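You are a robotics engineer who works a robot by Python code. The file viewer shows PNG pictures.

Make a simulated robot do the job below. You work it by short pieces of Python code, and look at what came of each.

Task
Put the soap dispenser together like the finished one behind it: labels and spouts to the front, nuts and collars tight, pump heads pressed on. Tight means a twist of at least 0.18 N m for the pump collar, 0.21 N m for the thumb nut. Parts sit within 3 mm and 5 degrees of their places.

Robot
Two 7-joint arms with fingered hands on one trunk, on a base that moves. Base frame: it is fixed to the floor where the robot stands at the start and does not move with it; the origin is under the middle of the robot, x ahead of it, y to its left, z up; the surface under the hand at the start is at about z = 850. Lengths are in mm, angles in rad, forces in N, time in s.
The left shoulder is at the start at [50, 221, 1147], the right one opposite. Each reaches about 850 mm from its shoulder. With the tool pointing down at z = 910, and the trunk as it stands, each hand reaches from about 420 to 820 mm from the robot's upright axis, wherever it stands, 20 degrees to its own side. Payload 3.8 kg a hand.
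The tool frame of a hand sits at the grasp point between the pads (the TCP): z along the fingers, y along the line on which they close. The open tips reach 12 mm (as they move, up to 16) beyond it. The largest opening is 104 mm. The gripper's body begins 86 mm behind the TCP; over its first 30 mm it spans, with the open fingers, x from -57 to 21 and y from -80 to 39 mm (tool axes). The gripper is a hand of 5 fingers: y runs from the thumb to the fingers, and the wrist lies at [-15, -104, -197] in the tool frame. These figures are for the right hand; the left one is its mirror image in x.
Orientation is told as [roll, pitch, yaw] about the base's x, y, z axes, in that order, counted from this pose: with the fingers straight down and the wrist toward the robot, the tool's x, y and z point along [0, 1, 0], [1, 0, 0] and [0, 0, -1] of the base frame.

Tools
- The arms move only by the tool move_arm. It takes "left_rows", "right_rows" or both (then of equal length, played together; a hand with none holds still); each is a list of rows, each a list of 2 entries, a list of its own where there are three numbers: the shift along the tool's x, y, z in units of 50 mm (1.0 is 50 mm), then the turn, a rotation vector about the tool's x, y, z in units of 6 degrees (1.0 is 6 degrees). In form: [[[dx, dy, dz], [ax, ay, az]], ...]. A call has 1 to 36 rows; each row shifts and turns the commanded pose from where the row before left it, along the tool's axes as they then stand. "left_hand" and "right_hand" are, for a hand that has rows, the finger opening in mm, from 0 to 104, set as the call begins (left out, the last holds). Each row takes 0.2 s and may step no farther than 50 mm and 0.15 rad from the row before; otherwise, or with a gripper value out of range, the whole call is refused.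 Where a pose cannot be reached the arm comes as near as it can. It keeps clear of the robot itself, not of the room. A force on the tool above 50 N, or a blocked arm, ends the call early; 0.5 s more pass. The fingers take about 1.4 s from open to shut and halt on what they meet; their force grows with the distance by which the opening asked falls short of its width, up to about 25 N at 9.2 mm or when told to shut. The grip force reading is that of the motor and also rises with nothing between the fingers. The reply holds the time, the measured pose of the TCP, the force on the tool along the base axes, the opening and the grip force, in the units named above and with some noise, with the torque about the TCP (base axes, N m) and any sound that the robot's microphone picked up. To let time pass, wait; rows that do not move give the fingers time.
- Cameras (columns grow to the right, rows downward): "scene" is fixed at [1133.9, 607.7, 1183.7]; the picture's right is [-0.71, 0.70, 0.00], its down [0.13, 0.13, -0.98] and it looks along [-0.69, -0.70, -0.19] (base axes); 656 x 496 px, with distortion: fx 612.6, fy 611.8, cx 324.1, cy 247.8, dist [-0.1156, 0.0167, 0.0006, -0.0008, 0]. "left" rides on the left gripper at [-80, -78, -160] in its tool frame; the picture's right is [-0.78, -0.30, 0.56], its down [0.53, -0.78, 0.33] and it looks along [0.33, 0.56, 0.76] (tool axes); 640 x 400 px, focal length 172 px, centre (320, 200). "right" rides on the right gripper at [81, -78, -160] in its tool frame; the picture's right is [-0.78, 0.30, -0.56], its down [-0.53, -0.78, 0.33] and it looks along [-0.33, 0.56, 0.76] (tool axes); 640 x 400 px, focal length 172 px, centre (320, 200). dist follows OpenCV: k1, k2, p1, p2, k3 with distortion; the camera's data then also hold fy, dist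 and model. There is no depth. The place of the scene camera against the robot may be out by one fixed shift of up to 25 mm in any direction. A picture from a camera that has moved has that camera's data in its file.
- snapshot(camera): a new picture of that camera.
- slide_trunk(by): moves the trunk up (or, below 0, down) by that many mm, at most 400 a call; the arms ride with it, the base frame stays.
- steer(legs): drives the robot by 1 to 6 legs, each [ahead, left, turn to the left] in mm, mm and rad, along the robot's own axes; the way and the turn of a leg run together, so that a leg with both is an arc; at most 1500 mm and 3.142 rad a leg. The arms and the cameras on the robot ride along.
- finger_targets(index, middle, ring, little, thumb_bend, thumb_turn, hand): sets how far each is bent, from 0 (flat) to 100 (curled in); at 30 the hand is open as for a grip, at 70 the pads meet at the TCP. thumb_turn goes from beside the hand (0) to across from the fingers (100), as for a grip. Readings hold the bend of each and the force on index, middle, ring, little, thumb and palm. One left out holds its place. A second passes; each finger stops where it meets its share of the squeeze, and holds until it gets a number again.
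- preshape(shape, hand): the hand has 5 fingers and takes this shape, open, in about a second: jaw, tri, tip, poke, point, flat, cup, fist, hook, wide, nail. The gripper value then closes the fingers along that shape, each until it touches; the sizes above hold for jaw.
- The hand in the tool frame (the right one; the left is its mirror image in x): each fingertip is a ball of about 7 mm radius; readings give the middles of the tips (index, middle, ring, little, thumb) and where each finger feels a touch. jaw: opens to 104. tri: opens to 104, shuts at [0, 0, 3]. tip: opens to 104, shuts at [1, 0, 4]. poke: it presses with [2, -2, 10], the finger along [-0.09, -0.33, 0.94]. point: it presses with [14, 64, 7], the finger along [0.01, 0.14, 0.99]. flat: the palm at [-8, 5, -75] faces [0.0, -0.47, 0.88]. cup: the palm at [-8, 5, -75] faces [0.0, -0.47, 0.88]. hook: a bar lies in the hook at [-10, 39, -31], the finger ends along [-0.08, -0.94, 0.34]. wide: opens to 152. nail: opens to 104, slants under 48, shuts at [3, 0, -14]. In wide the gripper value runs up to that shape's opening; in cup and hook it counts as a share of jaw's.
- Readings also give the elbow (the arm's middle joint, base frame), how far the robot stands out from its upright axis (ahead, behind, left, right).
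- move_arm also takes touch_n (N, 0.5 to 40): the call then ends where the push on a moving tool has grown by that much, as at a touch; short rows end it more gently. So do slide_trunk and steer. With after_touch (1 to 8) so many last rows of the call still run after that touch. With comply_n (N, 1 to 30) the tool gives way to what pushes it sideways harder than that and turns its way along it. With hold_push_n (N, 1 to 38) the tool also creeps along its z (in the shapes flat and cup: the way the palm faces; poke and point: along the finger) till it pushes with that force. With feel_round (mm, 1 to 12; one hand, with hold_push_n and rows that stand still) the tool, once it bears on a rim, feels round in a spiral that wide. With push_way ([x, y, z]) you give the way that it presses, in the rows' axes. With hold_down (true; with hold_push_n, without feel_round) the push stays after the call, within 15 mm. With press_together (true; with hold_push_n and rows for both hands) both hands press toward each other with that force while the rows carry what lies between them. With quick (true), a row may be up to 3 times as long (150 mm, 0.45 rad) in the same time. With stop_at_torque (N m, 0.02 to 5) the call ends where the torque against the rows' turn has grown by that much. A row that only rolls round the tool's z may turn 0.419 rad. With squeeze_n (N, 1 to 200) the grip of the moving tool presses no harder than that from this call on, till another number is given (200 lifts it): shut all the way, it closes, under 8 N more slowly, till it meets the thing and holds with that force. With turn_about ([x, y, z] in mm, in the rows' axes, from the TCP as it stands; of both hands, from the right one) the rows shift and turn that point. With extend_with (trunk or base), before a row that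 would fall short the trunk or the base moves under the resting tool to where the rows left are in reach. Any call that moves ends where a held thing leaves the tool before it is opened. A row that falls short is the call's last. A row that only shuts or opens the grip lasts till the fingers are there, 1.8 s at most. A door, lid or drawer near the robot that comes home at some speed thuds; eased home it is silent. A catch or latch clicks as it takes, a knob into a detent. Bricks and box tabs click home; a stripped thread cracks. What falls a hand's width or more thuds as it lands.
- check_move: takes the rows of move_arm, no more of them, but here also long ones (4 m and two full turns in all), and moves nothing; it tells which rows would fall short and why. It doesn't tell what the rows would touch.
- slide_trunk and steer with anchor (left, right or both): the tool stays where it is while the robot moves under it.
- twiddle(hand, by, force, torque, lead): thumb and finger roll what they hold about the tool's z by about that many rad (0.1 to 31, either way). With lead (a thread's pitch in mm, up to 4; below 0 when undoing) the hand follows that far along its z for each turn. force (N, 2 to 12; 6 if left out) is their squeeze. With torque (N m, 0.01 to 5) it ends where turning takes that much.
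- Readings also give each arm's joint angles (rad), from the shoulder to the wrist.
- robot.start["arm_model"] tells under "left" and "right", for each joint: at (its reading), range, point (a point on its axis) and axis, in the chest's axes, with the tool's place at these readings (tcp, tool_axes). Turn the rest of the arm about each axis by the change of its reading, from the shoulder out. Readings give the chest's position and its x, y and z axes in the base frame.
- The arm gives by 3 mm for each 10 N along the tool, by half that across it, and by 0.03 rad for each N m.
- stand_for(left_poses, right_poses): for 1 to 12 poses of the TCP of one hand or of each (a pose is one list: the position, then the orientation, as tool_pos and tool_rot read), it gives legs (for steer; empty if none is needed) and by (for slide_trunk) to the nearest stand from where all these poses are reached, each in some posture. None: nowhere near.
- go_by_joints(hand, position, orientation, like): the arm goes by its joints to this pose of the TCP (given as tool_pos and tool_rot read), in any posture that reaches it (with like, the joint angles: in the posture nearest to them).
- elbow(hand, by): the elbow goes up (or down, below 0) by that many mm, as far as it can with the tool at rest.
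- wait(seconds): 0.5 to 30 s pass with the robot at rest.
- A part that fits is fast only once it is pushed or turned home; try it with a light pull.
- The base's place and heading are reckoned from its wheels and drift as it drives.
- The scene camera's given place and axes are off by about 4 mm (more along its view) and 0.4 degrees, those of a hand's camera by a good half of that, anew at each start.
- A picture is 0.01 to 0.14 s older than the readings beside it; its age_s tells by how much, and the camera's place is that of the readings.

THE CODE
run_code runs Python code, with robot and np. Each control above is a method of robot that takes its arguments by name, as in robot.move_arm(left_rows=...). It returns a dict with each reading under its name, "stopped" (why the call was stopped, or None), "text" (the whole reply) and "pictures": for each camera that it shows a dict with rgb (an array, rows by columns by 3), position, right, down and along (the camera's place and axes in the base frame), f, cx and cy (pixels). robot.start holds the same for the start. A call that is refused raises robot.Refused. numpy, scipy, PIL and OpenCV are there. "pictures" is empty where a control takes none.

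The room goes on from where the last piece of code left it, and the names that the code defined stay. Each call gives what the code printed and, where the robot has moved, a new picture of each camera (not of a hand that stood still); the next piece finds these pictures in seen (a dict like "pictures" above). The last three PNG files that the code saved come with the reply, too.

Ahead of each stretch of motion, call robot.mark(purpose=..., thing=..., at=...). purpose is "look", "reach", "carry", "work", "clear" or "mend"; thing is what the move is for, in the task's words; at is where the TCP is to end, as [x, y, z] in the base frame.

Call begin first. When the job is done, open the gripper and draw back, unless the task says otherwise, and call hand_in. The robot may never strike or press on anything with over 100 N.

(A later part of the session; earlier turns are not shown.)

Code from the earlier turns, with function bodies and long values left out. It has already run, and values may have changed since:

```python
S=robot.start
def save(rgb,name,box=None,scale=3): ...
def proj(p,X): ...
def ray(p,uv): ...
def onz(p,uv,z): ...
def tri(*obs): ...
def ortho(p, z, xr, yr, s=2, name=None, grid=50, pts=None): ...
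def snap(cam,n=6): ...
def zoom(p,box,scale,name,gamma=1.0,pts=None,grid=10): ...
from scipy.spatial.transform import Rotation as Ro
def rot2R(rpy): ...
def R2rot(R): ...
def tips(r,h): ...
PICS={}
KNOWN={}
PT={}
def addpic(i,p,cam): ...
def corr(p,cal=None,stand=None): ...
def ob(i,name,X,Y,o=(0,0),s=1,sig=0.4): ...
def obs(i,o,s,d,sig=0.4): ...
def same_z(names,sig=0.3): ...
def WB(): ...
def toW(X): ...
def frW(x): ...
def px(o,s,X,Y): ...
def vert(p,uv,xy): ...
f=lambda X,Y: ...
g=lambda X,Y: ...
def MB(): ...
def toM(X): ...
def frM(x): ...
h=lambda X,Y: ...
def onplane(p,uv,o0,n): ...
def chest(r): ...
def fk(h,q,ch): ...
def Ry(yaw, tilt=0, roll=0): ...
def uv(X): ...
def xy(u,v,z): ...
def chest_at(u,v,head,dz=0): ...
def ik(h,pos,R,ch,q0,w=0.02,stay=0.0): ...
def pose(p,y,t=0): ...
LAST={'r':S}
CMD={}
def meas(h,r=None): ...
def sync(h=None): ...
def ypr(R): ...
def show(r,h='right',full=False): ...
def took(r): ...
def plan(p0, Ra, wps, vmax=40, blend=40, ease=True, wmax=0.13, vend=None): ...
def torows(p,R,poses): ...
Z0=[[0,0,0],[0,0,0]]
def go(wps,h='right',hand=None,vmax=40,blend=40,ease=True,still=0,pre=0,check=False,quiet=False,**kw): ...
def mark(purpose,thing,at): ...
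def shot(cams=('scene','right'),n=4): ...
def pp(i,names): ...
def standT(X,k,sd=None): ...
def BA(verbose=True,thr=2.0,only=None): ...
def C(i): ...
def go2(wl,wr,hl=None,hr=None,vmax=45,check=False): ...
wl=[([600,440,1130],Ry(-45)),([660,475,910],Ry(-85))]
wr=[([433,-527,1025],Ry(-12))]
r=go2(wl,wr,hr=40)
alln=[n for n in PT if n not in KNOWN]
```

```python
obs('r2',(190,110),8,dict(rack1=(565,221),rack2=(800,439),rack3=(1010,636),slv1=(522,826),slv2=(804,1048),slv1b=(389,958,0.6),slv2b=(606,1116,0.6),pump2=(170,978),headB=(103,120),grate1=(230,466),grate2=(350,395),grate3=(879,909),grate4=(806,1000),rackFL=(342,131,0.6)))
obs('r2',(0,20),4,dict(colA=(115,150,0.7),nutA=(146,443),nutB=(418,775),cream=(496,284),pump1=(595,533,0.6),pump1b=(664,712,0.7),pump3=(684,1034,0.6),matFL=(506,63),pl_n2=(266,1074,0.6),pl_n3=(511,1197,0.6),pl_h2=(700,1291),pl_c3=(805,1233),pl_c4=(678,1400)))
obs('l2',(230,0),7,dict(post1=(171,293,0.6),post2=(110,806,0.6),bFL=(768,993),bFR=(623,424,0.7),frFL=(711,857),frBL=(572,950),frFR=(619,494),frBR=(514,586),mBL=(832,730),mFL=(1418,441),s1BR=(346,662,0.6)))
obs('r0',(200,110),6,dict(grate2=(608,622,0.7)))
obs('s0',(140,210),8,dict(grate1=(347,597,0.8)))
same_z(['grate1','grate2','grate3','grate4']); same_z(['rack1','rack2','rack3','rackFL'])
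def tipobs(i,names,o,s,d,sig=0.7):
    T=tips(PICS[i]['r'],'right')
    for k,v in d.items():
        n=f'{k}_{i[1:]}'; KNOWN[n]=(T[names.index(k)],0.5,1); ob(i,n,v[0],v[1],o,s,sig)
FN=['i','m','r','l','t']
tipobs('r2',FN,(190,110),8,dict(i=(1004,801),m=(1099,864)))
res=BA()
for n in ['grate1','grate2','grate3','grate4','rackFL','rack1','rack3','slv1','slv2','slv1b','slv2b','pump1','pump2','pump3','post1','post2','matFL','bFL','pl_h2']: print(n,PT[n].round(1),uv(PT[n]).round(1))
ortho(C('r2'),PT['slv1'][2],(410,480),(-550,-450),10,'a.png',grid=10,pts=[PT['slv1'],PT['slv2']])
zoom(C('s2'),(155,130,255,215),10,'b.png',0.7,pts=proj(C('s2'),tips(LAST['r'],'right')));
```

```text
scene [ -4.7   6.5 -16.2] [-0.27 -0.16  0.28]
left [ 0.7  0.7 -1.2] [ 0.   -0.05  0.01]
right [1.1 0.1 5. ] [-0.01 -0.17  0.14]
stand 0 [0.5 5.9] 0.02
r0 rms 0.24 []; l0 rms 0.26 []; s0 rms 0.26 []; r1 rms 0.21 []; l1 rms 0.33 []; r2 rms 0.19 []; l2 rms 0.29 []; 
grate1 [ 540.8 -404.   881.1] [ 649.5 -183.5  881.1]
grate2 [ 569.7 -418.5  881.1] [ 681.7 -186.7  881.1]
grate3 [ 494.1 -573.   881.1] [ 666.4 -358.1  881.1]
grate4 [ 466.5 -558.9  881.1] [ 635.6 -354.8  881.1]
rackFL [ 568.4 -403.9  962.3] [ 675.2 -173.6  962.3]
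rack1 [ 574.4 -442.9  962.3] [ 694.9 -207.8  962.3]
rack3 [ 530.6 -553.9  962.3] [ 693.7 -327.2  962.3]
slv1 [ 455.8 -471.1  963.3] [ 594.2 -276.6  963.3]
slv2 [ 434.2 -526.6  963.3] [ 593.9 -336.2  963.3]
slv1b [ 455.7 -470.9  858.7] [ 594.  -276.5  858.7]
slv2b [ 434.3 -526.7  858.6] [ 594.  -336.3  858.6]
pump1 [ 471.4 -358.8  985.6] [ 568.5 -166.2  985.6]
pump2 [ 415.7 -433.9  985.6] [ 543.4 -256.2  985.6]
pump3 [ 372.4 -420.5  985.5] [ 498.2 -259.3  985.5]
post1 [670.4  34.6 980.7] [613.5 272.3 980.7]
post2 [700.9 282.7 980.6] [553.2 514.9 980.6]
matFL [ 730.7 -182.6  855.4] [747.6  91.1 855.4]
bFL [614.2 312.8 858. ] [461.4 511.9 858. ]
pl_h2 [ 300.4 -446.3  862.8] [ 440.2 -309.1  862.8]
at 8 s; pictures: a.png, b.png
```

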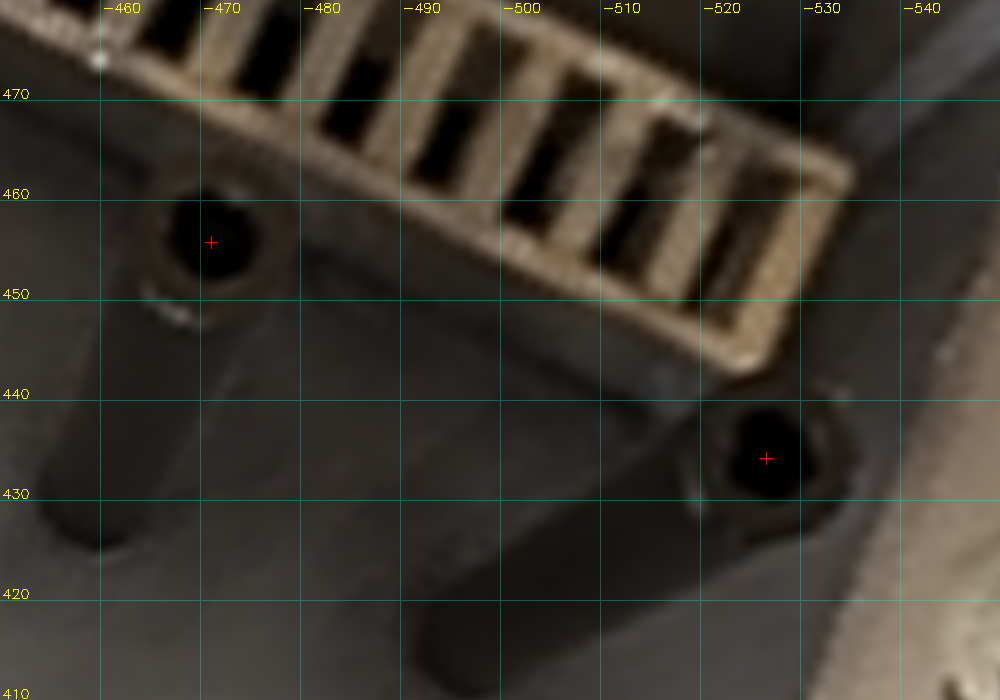

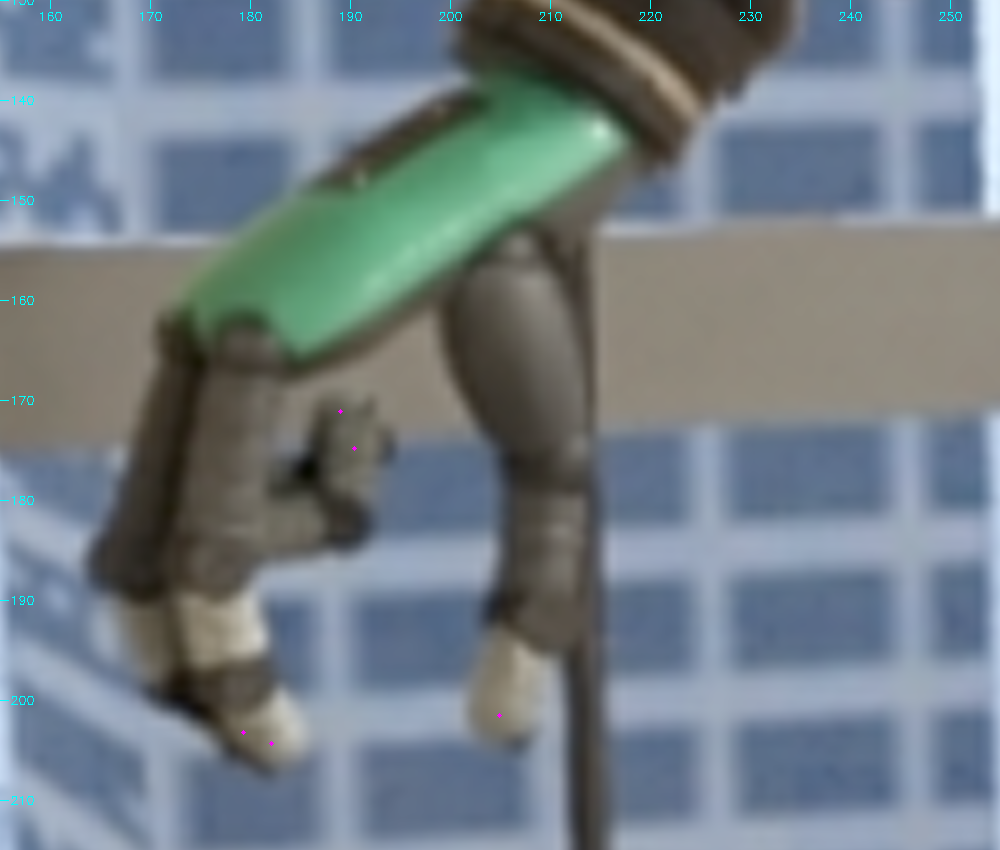

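```python
def off(h='right'):
    p,R=meas(h); return CMD[h][0]-p, CMD[h][1]@R.T
def comp(p,R,h='right',rot=True):
    dp,dR=off(h); return (np.array(p,float)+dp, dR@R if rot else R)
def grip(w,n=None,h='right',rows=1,**kw):
    if n is not None: kw['squeeze_n']=n
    r=go([],h,hand=w,still=rows,quiet=True,**kw); show(r,h,True); return r
R=Ry(-12); tgt=np.r_[PT['slv2'][:2],949]-R@[-0.3,1.3,0]
mark('reach','spacer sleeve',tgt)
r=go([comp(tgt,R,rot=False)],vmax=25)
shot(('right',))
zoom(C('r3'),(260,180,380,300),9,'a.png',0.6,pts=np.vstack([pp('r3',['slv2','slv2b']),proj(C('r3'),tips(LAST['r'],'right'))]))
print(meas('right')[1].T@(PT['slv2']-meas('right')[0]))
```

```text
t=10.2 right pos [ 432.3 -525.5  948.3] yaw/tilt/roll [-11.86   0.06  -0.23] F [0.3, 0.3, -0.3] T [-0.01, 0.02, 0.03] open 39.8 grip 0.0 ff [0.0, 0.1, 0.0, 0.1, 0.0, 0.0] elbow [121.5, -259.9, 1138.4] stopped=None
    {"right joints allow a turn about the tool's z of": [2.094, -0.175]}
    cmd-meas [-0.4  0.8 -1. ] [ 0.21 -0.1  -0.14] rows 6
pics ['r3']
[ -0.76   2.11 -14.96]
at 10 s; pictures: scene, right, a.png
```

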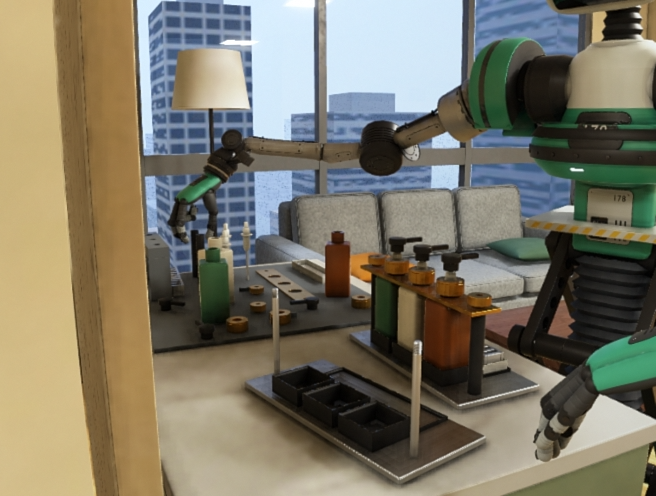

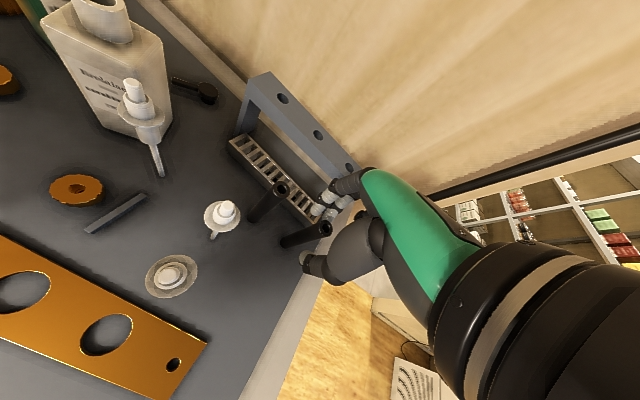

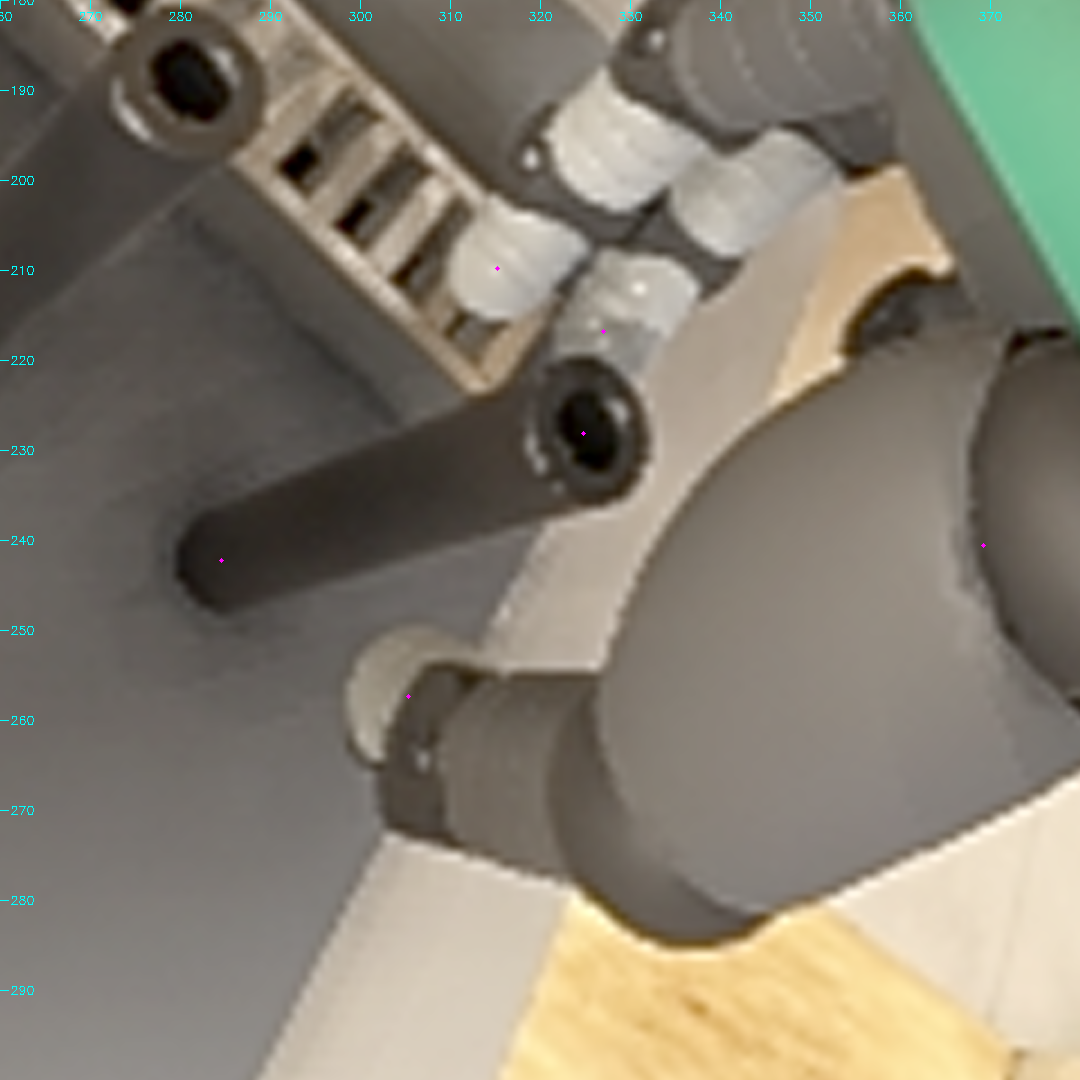

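```python
r=grip(0,8)
shot(('right',))
zoom(C('r4'),(260,180,380,300),9,'a.png',0.6,pts=np.vstack([pp('r4',['slv2','slv2b']),proj(C('r4'),tips(LAST['r'],'right'))]));
```

```text
t=12.3 right pos [ 432.4 -525.5  948.2] yaw/tilt/roll [-11.86   0.06  -0.23] F [0.2, 0.1, -0.3] T [-0.01, -0.01, -0.01] open 9.6 grip 8.3 ff [3.2, 4.5, 0.0, 0.0, 6.7, 0.0] elbow [121.5, -259.9, 1138.4] stopped=None
    {'left_mean force': [-0.14, 0.08, 0.11], 'right_mean force': [0.2, -0.04, 0.23], 'right_touch': [[4.7, 6.4, 3.5], [-5.0, 5.7, 4.8], None, None, [1.1, -8.9, 1.9]], "right joints allow a turn about the tool's z of": [2.094, -0.175]}
    tips [[8.5, 8.5, 4.6], [-8.8, 9.6, 4.5], [-24.8, -7.2, -60.7], [-36.5, -7.2, -66.8], [0.5, -15.5, 3.5]] q [0.183, 1.105, 0.45, 0.852, 1.227, -1.143, -0.696] bend [68.0, 68.0, 99.0, 100.0, 64.0, 100.0] chest [39.2, 227.4, 1253.6]
pics ['r4']
at 12 s; pictures: scene, right, a.png
```

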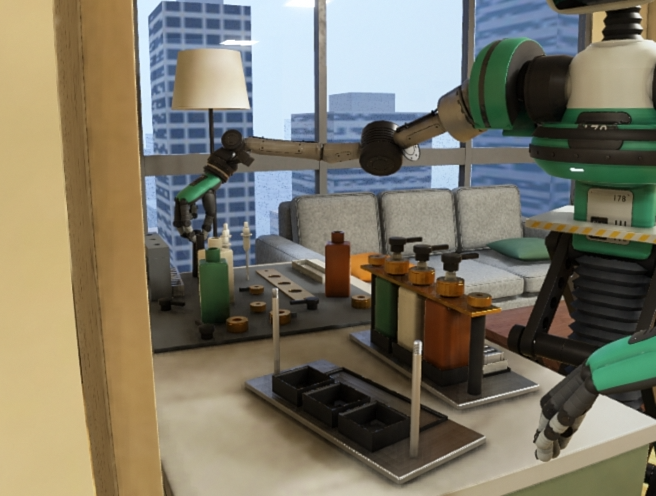

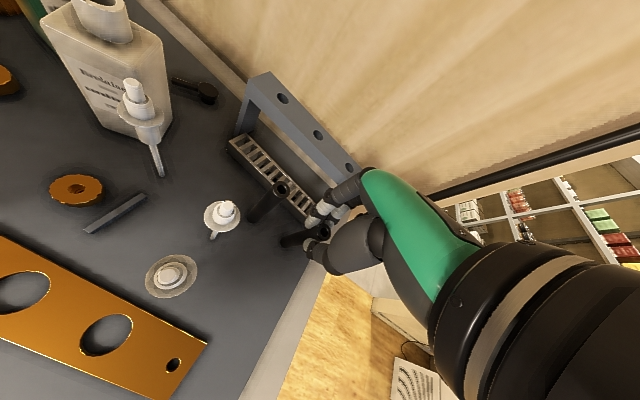

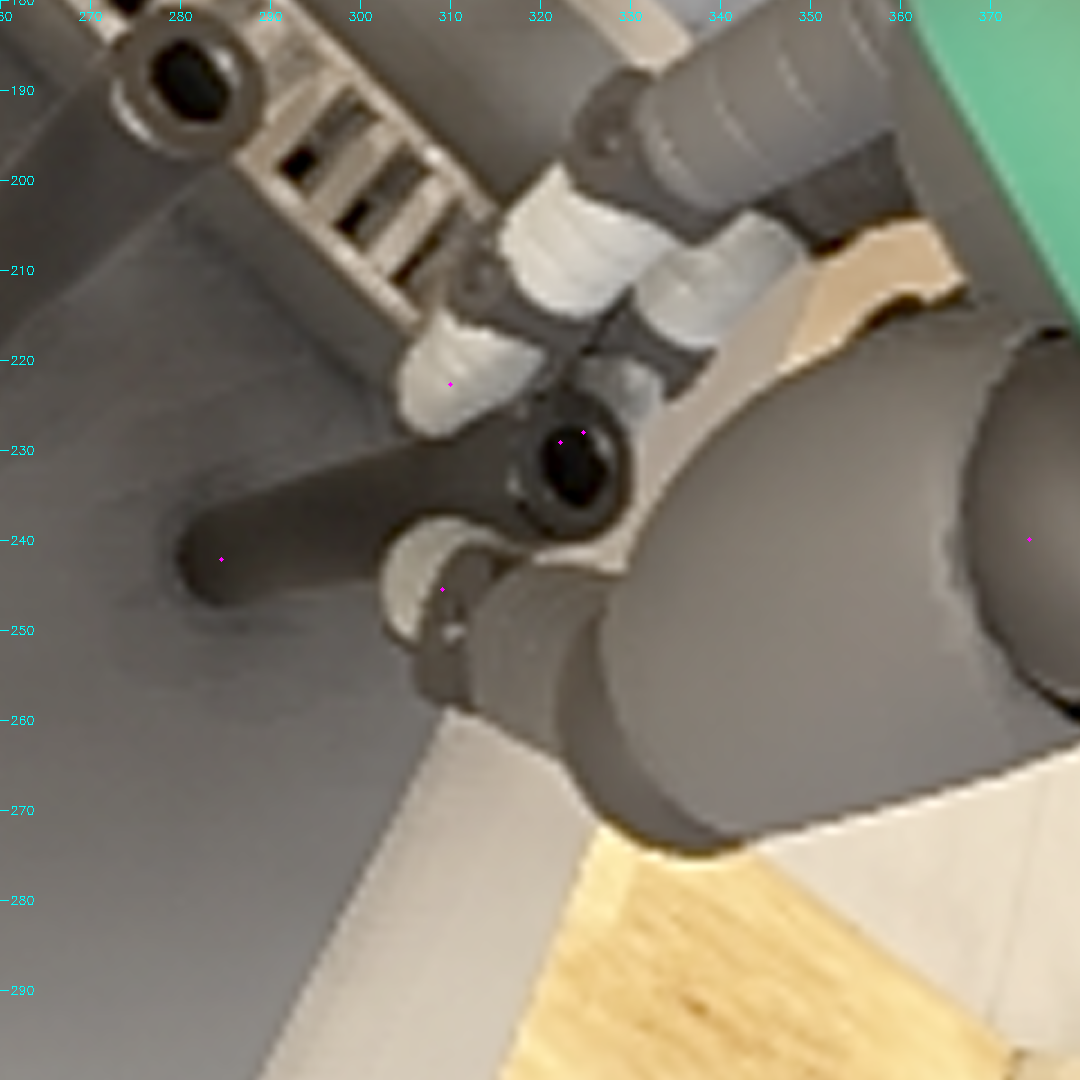

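```python
tgt=np.r_[PT['post2'][:2],1084]
mark('carry','spacer sleeve',[tgt[0],tgt[1],950])
p=CMD['right'][0]
wp=[([p[0],p[1],1105],Ry(-12)),([tgt[0]-8,tgt[1]-25,1105],Ry(15)),(tgt,Ry(15))]
go(wp,check=True)
r=go(wp,vmax=45,blend=[45,20]); show(r,'right',True)
ids=shot(('scene','right','left'))
zoom(C(ids[0]),(370,190,470,400),6,'a.png',0.7,pts=pp(ids[0],['post2']))
zoom(C(ids[1]),(240,190,360,280),10,'b.png',0.7,pts=pp(ids[1],['post2']))
zoom(C(ids[2]),(150,20,300,170),7,'c.png',0.7,pts=pp(ids[2],['post2']));
```

```text
27 every row is in reach
right fingertips at the last pose, as now bent (base frame): [[707.0, 294.0, 1081.0], [713.0, 277.0, 1081.0], [700.0, 257.0, 1146.0], [703.0, 246.0, 1152.0], [686.0, 280.0, 1082.0]]
t=17.8 right pos [ 699.9  282.8 1084.7] yaw/tilt/roll [14.9   0.29  0.06] F [0.0, -0.4, -0.6] T [-0.02, 0.0, 0.0] open 8.1 grip 8.1 ff [4.0, 5.3, 0.0, 0.0, 6.9, 0.1] elbow [361.9, 40.3, 1184.6] stopped=None
    {'right_touch': [[4.8, 4.1, 3.1], [-5.3, 6.2, 3.8], None, None, [0.0, -9.0, 3.7]], "right joints allow a turn about the tool's z of": [0.873, -0.873]}
    cmd-meas [ 1.  -0.1 -0.7] [ 0.02 -0.29  0.1 ] rows 25
t=17.8 right pos [ 699.9  282.8 1084.7] yaw/tilt/roll [14.9   0.29  0.06] F [0.0, -0.4, -0.6] T [-0.02, 0.0, 0.0] open 8.1 grip 8.1 ff [4.0, 5.3, 0.0, 0.0, 6.9, 0.1] elbow [361.9, 40.3, 1184.6] stopped=None
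    {'right_touch': [[4.8, 4.1, 3.1], [-5.3, 6.2, 3.8], None, None, [0.0, -9.0, 3.7]], "right joints allow a turn about the tool's z of": [0.873, -0.873]}
    tips [[9.0, 8.0, 4.0], [-8.8, 9.6, 4.5], [-24.6, -3.8, -66.1], [-37.2, -6.4, -71.1], [-0.1, -15.6, 3.3]] q [1.316, -0.035, -0.873, 0.974, 0.583, -1.356, 0.487] bend [69.0, 68.0, 100.0, 100.0, 65.0, 100.0] chest [38.6, 228.7, 1255.9]
pics ['s5', 'r5', 'l5']
at 18 s; pictures: scene, right, a.png, b.png, c.png
```

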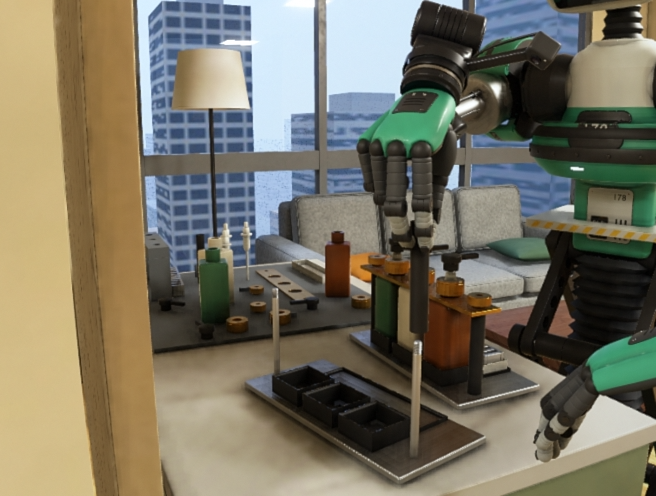

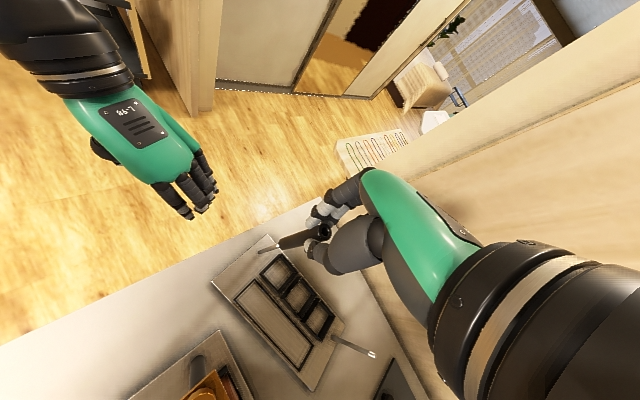

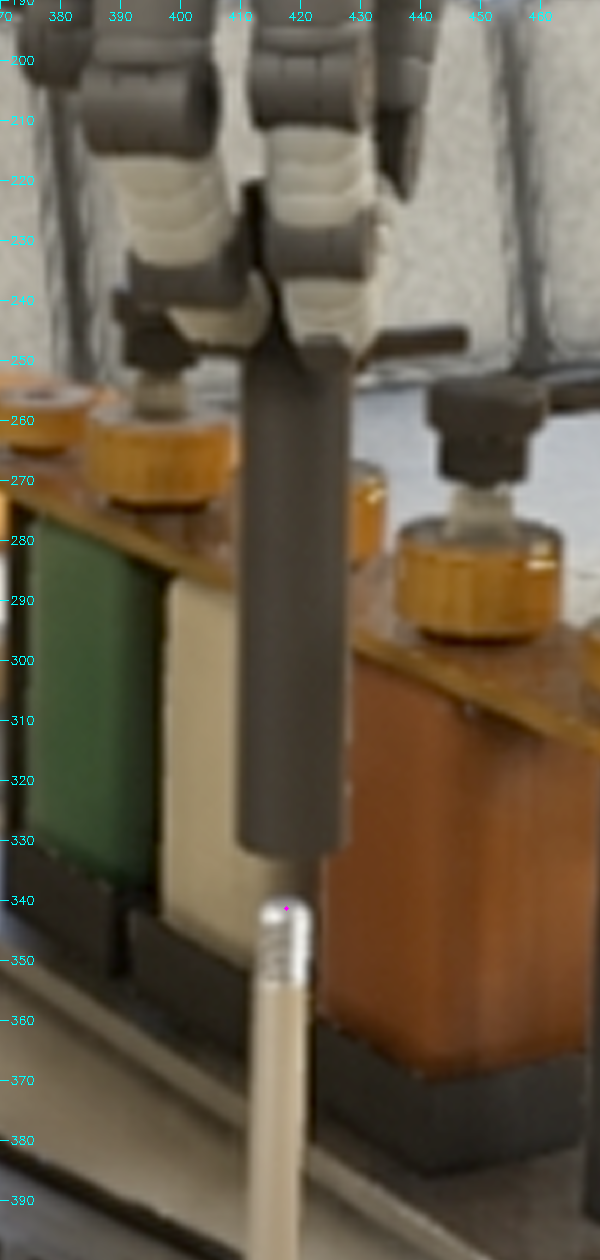

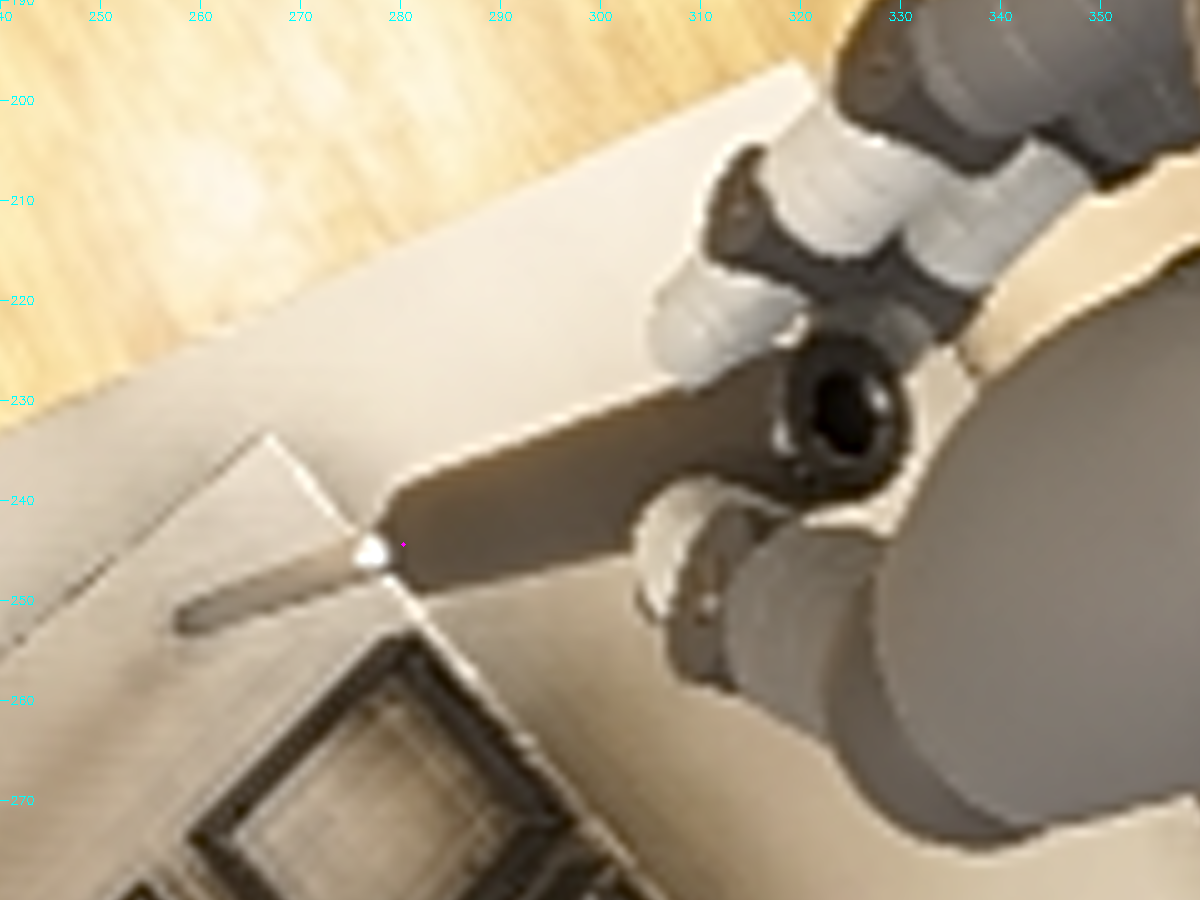

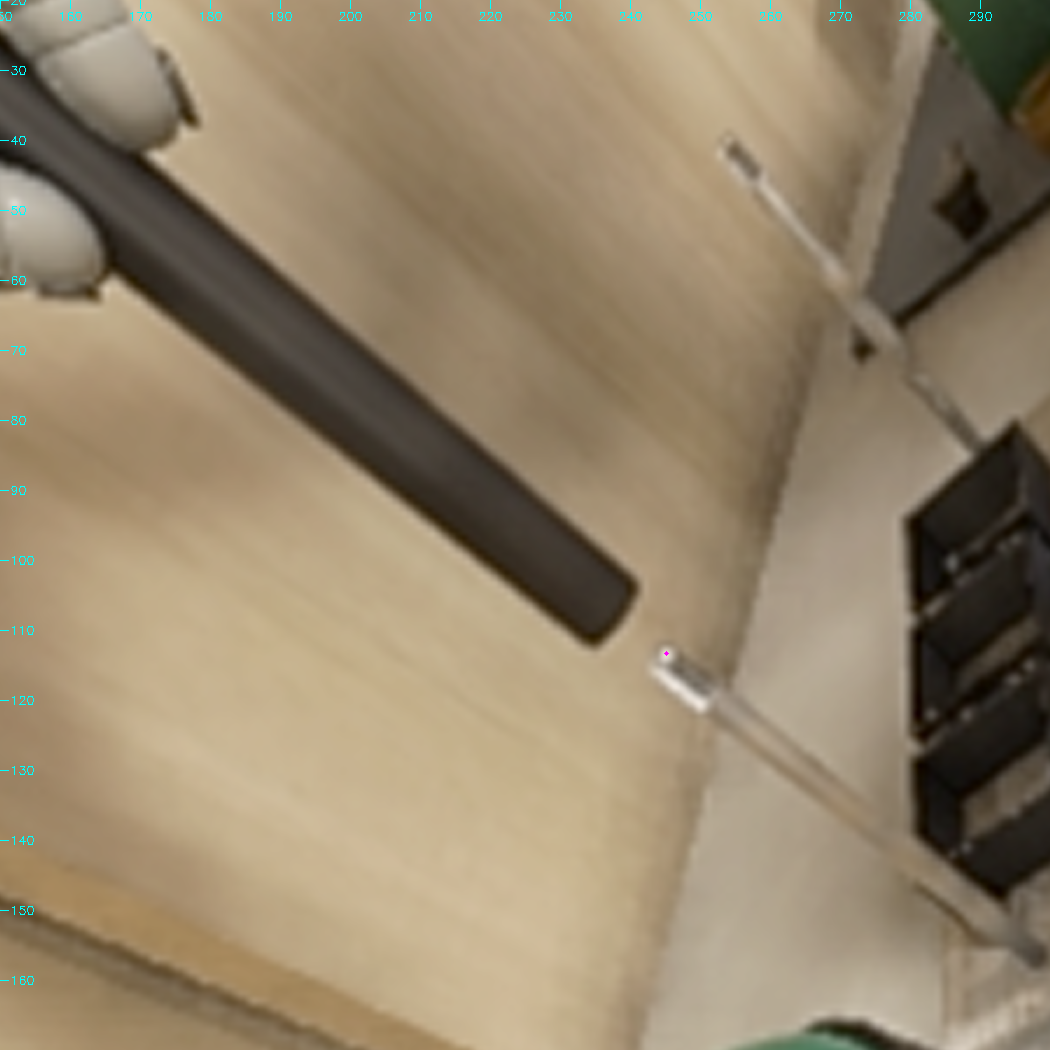

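```python
a=tri((C('s5'),px((370,190),6,293.5,845)),(C('l5'),px((150,20),7,612,614)))
b=tri((C('s5'),px((370,190),6,286,908)),(C('l5'),px((150,20),7,663,659)))
c=tri((C('s5'),px((370,190),6,297,400)),(C('l5'),px((150,20),7,133,218)))
print(a,b,c,PT['post2'],a[0]-b[0])
```

```text
(array([701.3, 283.9, 992.2]), [0.7, 0.7]) (array([702. , 283.6, 980.8]), [0.2, 0.2]) (array([ 700.9,  282.4, 1068.2]), [5.0, 5.0]) [700.95 282.75 980.63] [-0.7  0.3 11.4]
at 18 s; pictures: none, as the robot has not moved
```

```python
p,R=CMD['right']
r=go([(p+[0.7,-0.3,-5],R),(p+[0.9,-0.3,-138],R)],vmax=4.5,ease=False,blend=0,touch_n=3); show(r,'right',True)
```

```text
t=22.4 right pos [ 702.3  282.6 1001.4] yaw/tilt/roll [14.9   0.17  0.17] F [0.2, 0.6, -0.7] T [0.03, -0.07, -0.02] open 6.5 grip 8.2 ff [4.8, 6.5, 0.0, 0.0, 7.2, 0.1] elbow [353.2, 35.1, 1149.8] stopped=stopped in row 21 (right hand): the force on the tool changed by as much as was asked; the commanded pose now lies on the row's line, as far along as the tool got
    {'right_touch': [[4.2, 6.3, 4.6], [-5.0, 7.0, 5.2], None, None, [0.8, -8.8, 2.7]], "right joints allow a turn about the tool's z of": [0.873, -0.873], 'stopped in row 21 (right hand)': "the force on the tool changed by as much as was asked; the commanded pose now lies on the row's line, as far along as the tool got"}
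    cmd-meas [0. 0. 0.] [0. 0. 0.] rows 31
t=22.4 right pos [ 702.3  282.6 1001.4] yaw/tilt/roll [14.9   0.17  0.17] F [0.2, 0.6, -0.7] T [0.03, -0.07, -0.02] open 6.5 grip 8.2 ff [4.8, 6.5, 0.0, 0.0, 7.2, 0.1] elbow [353.2, 35.1, 1149.8] stopped=stopped in row 21 (right hand): the force on the tool changed by as much as was asked; the commanded pose now lies on the row's line, as far along as the tool got
    {'right_touch': [[4.2, 6.3, 4.6], [-5.0, 7.0, 5.2], None, None, [0.8, -8.8, 2.7]], "right joints allow a turn about the tool's z of": [0.873, -0.873], 'stopped in row 21 (right hand)': "the force on the tool changed by as much as was asked; the commanded pose now lies on the row's line, as far along as the tool got"}
    tips [[8.7, 8.8, 4.5], [-7.3, 10.4, 3.9], [-24.6, -3.8, -66.1], [-37.2, -6.4, -71.1], [0.9, -13.6, 2.9]] q [1.201, -0.014, -0.946, 0.955, 0.548, -1.21, 0.518] bend [67.0, 67.0, 100.0, 100.0, 65.0, 100.0] chest [40.1, 227.5, 1255.4]
at 22 s; pictures: scene, right
```

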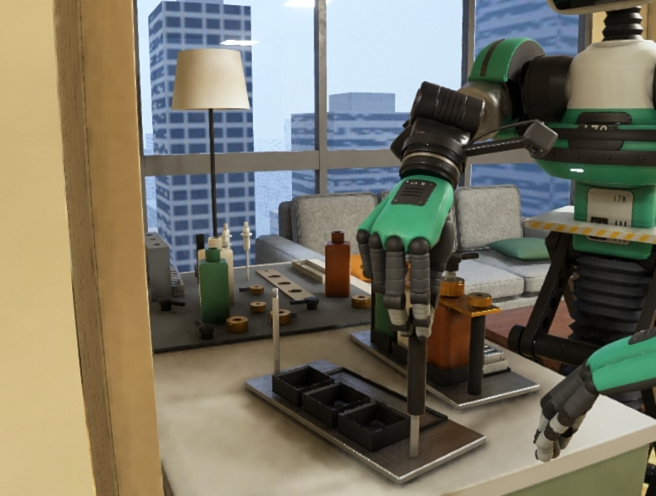

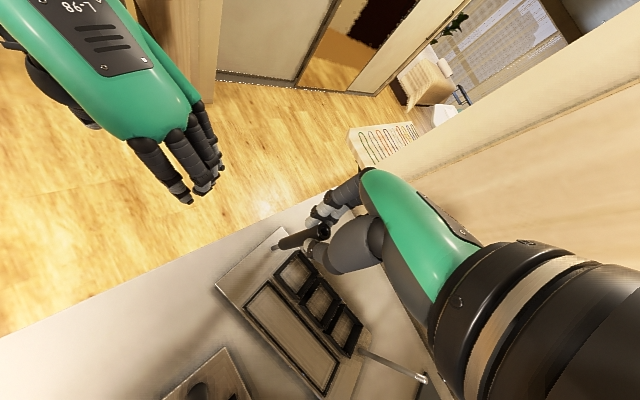

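```python
def show(r,h='right',full=False):
    p,R=meas(h,r)
    print(f"t={r['t']} {h} pos {p} yaw/tilt/roll {ypr(R)} F {r[h+'_force']} T {r[h+'_torque']} open {r[h+'_opening']} grip {r[h+'_grasp_force']} ff {r[h+'_finger forces']} elbow {r[h+'_elbow']} stopped={r['stopped']}")
    ex={k:v for k,v in r.items() if k not in S and 'joints allow' not in k and not k.startswith('stopped') and not (k.startswith('left') and h=='right') and (full or 'touch' not in k)}
    if ex: print('   ',ex)
    if full: print('    tips',r[h+'_fingertips'],'q',r[h+'_joint angles'],'chest',r['chest position'])
p,R=CMD['right']
r=go([(np.r_[701.7,282.6,945],R)],vmax=4,ease=False,touch_n=5)
ids=shot(('scene','left'))
zoom(C(ids[0]),(370,320,470,480),6,'a.png',0.7,pts=pp(ids[0],['post2','bBL','bFL']));
```

```text
t=26.1 right pos [703.  282.  949.8] yaw/tilt/roll [14.9   0.17  0.06] F [2.0, 1.8, 2.4] T [-0.02, -0.01, 0.0] open 8.2 grip 8.5 ff [5.2, 6.1, 0.0, 0.1, 6.4, 0.0] elbow [347.3, 40.4, 1133.1] stopped=stopped in row 15 (right hand): the force on the tool changed by as much as was asked; the commanded pose now lies on the row's line, as far along as the tool got
    cmd-meas [0. 0. 0.] [0. 0. 0.] rows 15
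pics ['s6', 'l6']
at 26 s; pictures: scene, right, a.png
```

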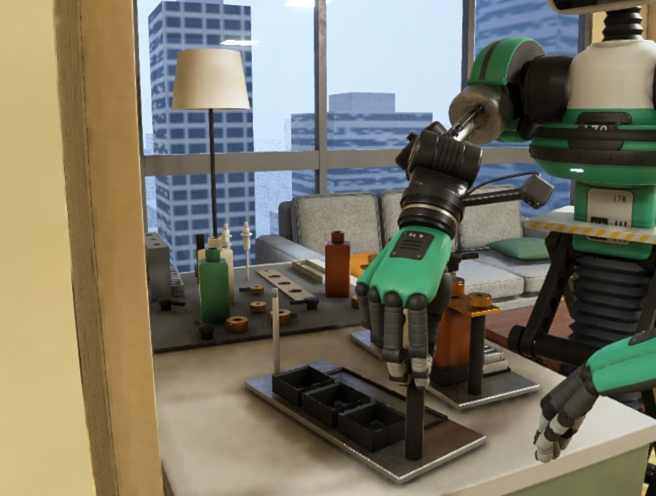

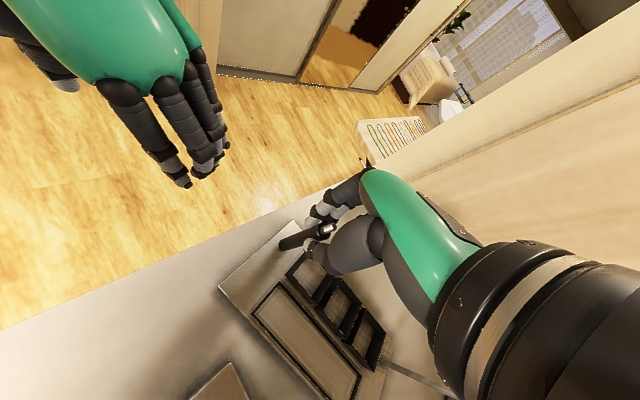

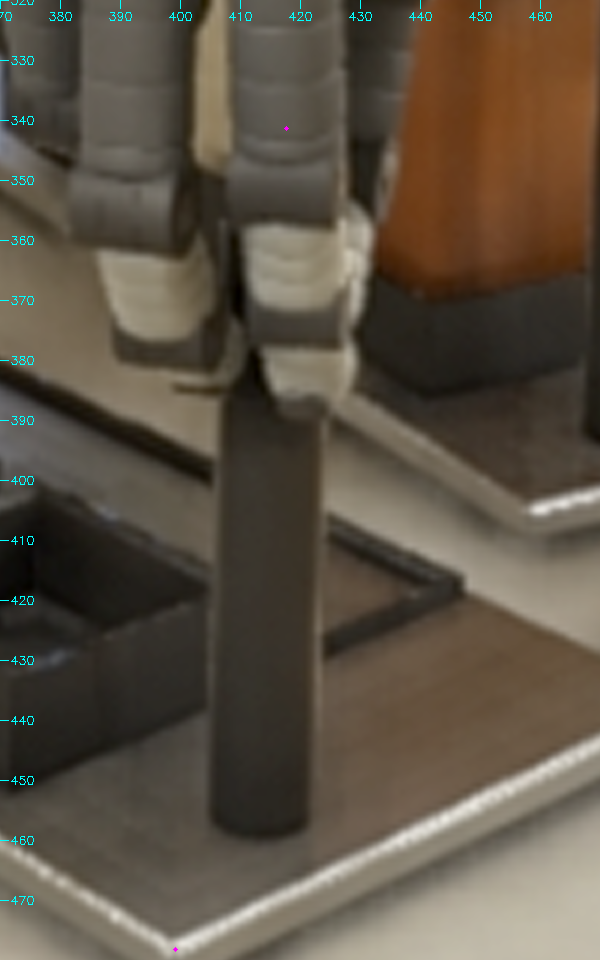

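```python
def go(wps,h='right',hand=None,vmax=40,blend=40,ease=True,still=0,pre=0,check=False,quiet=False,**kw):
    p,R=CMD[h]; poses=plan(p,R,wps,vmax,blend,ease) if wps else []
    rows=[Z0]*pre+torows(p,R,poses)+[Z0]*still
    if check:
        print(len(rows),robot.check_move(**{h+'_rows':rows})['text'].split('\n'+h+' fingertips')[0]); return poses
    a={h+'_rows':rows}
    if hand is not None: a[h+'_hand']=hand
    r=took(robot.move_arm(**a,**kw))
    if kw.get('hold_push_n') or kw.get('comply_n'): sync(h)
    elif r['stopped']:
        m=meas(h)[0]; L=[(p,R)]+poses; best=(1e9,p,R)
        for (a0,Ra),(a1,Rb) in zip(L[:-1],L[1:]):
            d=a1-a0; t=np.clip((m-a0)@d/(d@d+1e-9),0,1); q=a0+t*d; e=np.linalg.norm(q-m)
            if e<best[0]: best=(e,q,Ra if t<0.5 else Rb)
        CMD[h]=best[1:]
    elif poses: CMD[h]=poses[-1]
    if not quiet:
        show(r,h); print('    cmd-meas',(CMD[h][0]-meas(h)[0]).round(1),np.degrees(Ro.from_matrix(CMD[h][1]@meas(h)[1].T).as_rotvec()).round(2),'rows',len(rows))
    return r
CMD['right']=(np.array([701.7,282.6,949.8]),Ry(15))
mark('clear','spacer sleeve',[702,283,1020])
r=grip(40)
R=Ry(10); tgt=np.r_[PT['slv1'][:2],949]-R@[0,-1.5,0]
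mark('reach','spacer sleeve',tgt)
p=CMD['right'][0]
wp=[([p[0],p[1],1035],Ry(15)),(np.r_[tgt[:2],1035],R),(np.r_[tgt[:2],990],R)]
r=go(wp,vmax=45,blend=[35,35])
ids=shot(('right',))
zoom(C(ids[0]),(220,150,360,290),8,'a.png',0.6,pts=np.vstack([pp(ids[0],['slv1','slv1b','pump2','grate3','grate4','grate1']),proj(C(ids[0]),tips(LAST['r'],'right'))]));
```

```text
t=27.8 right pos [702.1 282.  950.2] yaw/tilt/roll [14.9   0.17  0.17] F [1.0, 0.4, 0.2] T [0.02, 0.04, 0.02] open 41.3 grip 0.2 ff [0.0, 0.1, 0.0, 0.0, 0.0, 0.1] elbow [344.5, 37.6, 1132.1] stopped=None
    {'right_mean force': [0.22, 0.53, 0.29]}
    tips [[8.1, 28.4, 4.2], [-7.6, 26.9, 3.7], [-25.3, -6.0, -55.8], [-36.5, -8.2, -63.7], [0.1, -28.1, 2.7]] q [1.136, -0.028, -0.965, 0.894, 0.51, -1.108, 0.518] chest [40.1, 227.5, 1255.4]
t=32.7 right pos [ 455.9 -472.7  990.3] yaw/tilt/roll [ 9.91 -0.06 -0.06] F [0.5, -0.8, -0.9] T [-0.04, -0.03, -0.01] open 41.3 grip 0.1 ff [0.0, 0.1, 0.0, 0.0, 0.1, 0.1] elbow [115.3, -283.8, 1228.4] stopped=None
    cmd-meas [ 1.4  1.9 -0.3] [0.05 0.07 0.09] rows 22
pics ['r7']
at 33 s; pictures: scene, right, a.png
```

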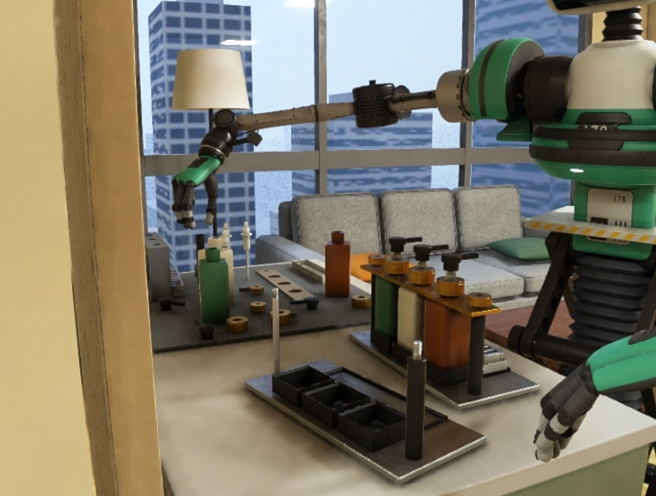

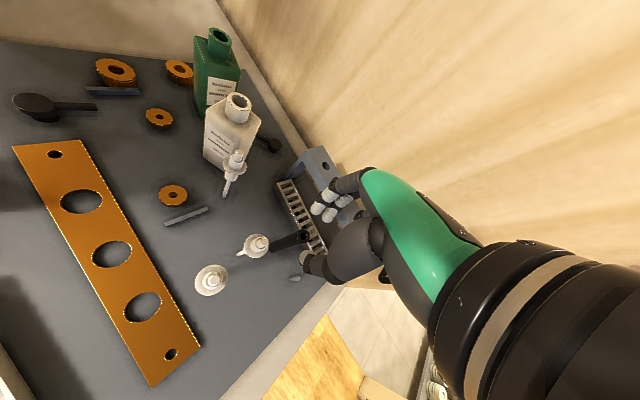

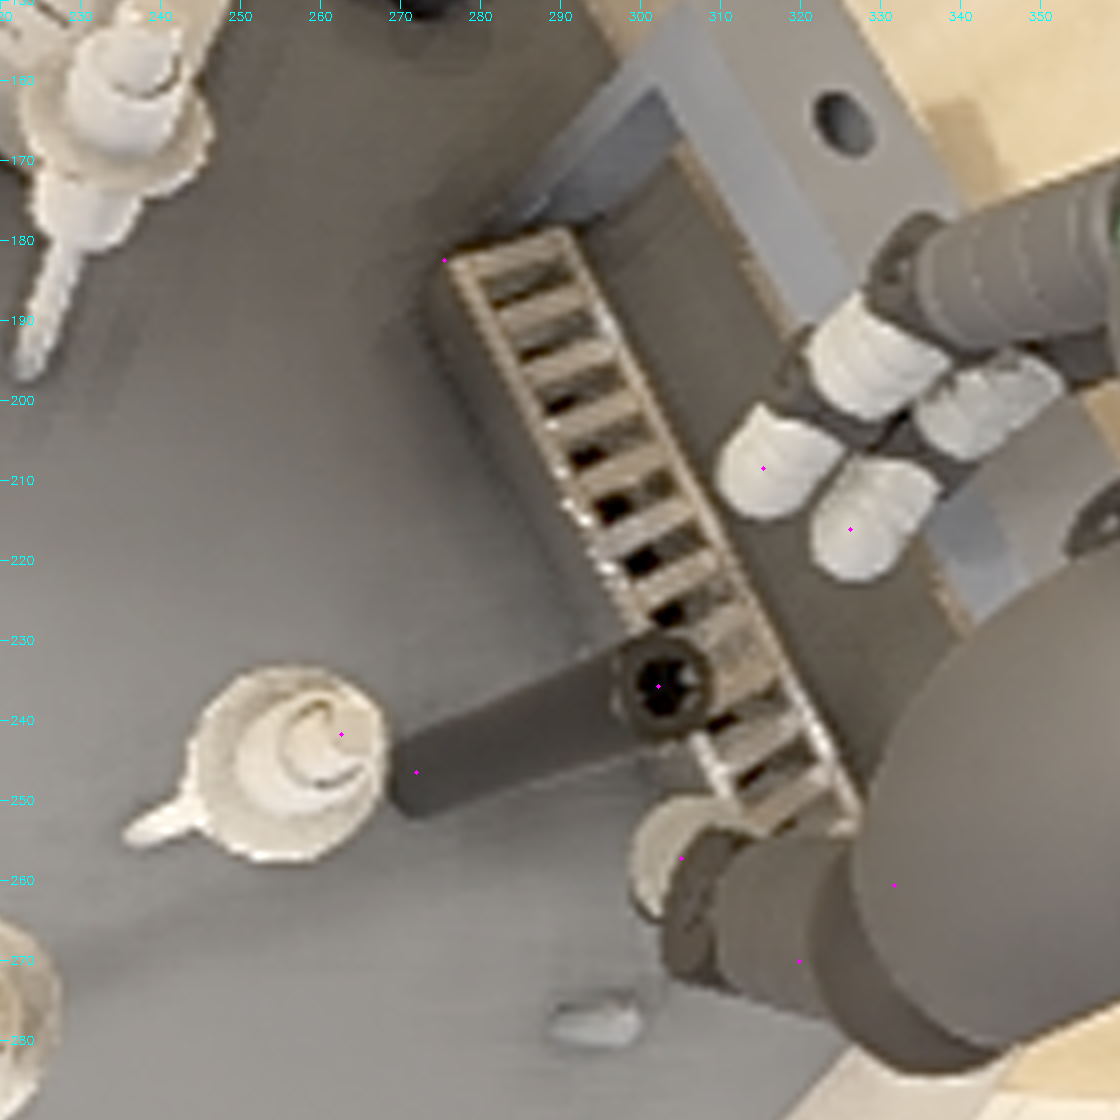

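```python
R=Ry(10); tgt=np.r_[PT['slv1'][:2],949]-R@[0.3,-1.5,0]
r=go([comp(tgt,R,rot=False)],vmax=20)
print(meas('right')[1].T@(PT['slv1']-meas('right')[0]))
r=grip(0,8)
tgt=np.r_[PT['post1'][:2],1083]
mark('carry','spacer sleeve',[tgt[0],tgt[1],950])
p=CMD['right'][0]
wp=[([p[0],p[1],1105],Ry(10)),([tgt[0]-8,tgt[1]-20,1105],Ry(10)),(tgt,Ry(10))]
r=go(wp,vmax=45,blend=[45,20]); show(r,'right',True)
ids=shot(('scene','right','left'))
zoom(C(ids[0]),(230,170,330,340),8,'a.png',0.7,pts=pp(ids[0],['post1']))
zoom(C(ids[1]),(240,190,360,280),10,'b.png',0.7,pts=pp(ids[1],['post1']))
zoom(C(ids[2]),(200,0,300,100),10,'c.png',0.7,pts=pp(ids[2],['post1']));
```

```text
t=34.0 right pos [ 459.2 -470.3  949.5] yaw/tilt/roll [ 9.91 -0.06 -0.06] F [-0.2, -0.6, 0.1] T [0.03, 0.01, -0.01] open 41.3 grip 0.0 ff [0.0, 0.0, 0.1, 0.0, 0.1, 0.1] elbow [122.9, -276.5, 1210.3] stopped=None
    cmd-meas [-0.5  1.1 -0.8] [0.05 0.07 0.09] rows 4
[ -0.17  -3.47 -13.84]
t=35.9 right pos [ 459.2 -470.3  950. ] yaw/tilt/roll [ 9.91 -0.06 -0.06] F [-0.7, 0.7, 0.1] T [-0.03, -0.01, -0.04] open 10.1 grip 4.4 ff [1.6, 0.3, 0.0, 0.0, 1.8, 0.0] elbow [121.8, -278.7, 1211.3] stopped=None
    {'right_mean force': [-0.09, 0.24, -0.02], 'right_touch': [[4.0, 4.8, 4.6], None, None, None, [-1.6, -9.4, 3.2]]}
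    tips [[9.4, 8.6, 5.2], [-8.8, 13.8, 4.5], [-24.9, -6.4, -55.0], [-35.7, -7.8, -62.7], [-0.2, -15.8, 3.1]] q [0.433, 1.433, -0.531, 0.841, 2.133, -0.993, -1.063] chest [40.0, 227.4, 1255.0]
t=40.1 right pos [ 669.4   33.2 1084.5] yaw/tilt/roll [ 9.91 -0.06 -0.06] F [-0.2, -0.3, -0.7] T [0.02, -0.03, 0.0] open 9.0 grip 6.2 ff [3.9, 3.2, 0.0, 0.0, 5.3, 0.1] elbow [307.4, -150.0, 1149.8] stopped=None
    cmd-meas [ 1.   1.4 -1.5] [0.05 0.07 0.09] rows 18
t=40.1 right pos [ 669.4   33.2 1084.5] yaw/tilt/roll [ 9.91 -0.06 -0.06] F [-0.2, -0.3, -0.7] T [0.02, -0.03, 0.0] open 9.0 grip 6.2 ff [3.9, 3.2, 0.0, 0.0, 5.3, 0.1] elbow [307.4, -150.0, 1149.8] stopped=None
    {'right_touch': [[5.2, 4.2, 3.9], [-4.8, 8.7, 4.0], None, None, [-0.7, -8.3, 3.4]]}
    tips [[8.8, 8.8, 3.8], [-9.1, 11.7, 4.3], [-25.1, -4.0, -64.7], [-37.3, -5.5, -70.4], [-0.4, -14.1, 3.1]] q [1.117, 0.632, -0.744, 1.518, 0.838, -1.424, 0.391] chest [40.1, 227.4, 1255.0]
pics ['s8', 'r8', 'l8']
at 40 s; pictures: scene, right, a.png, b.png, c.png
```

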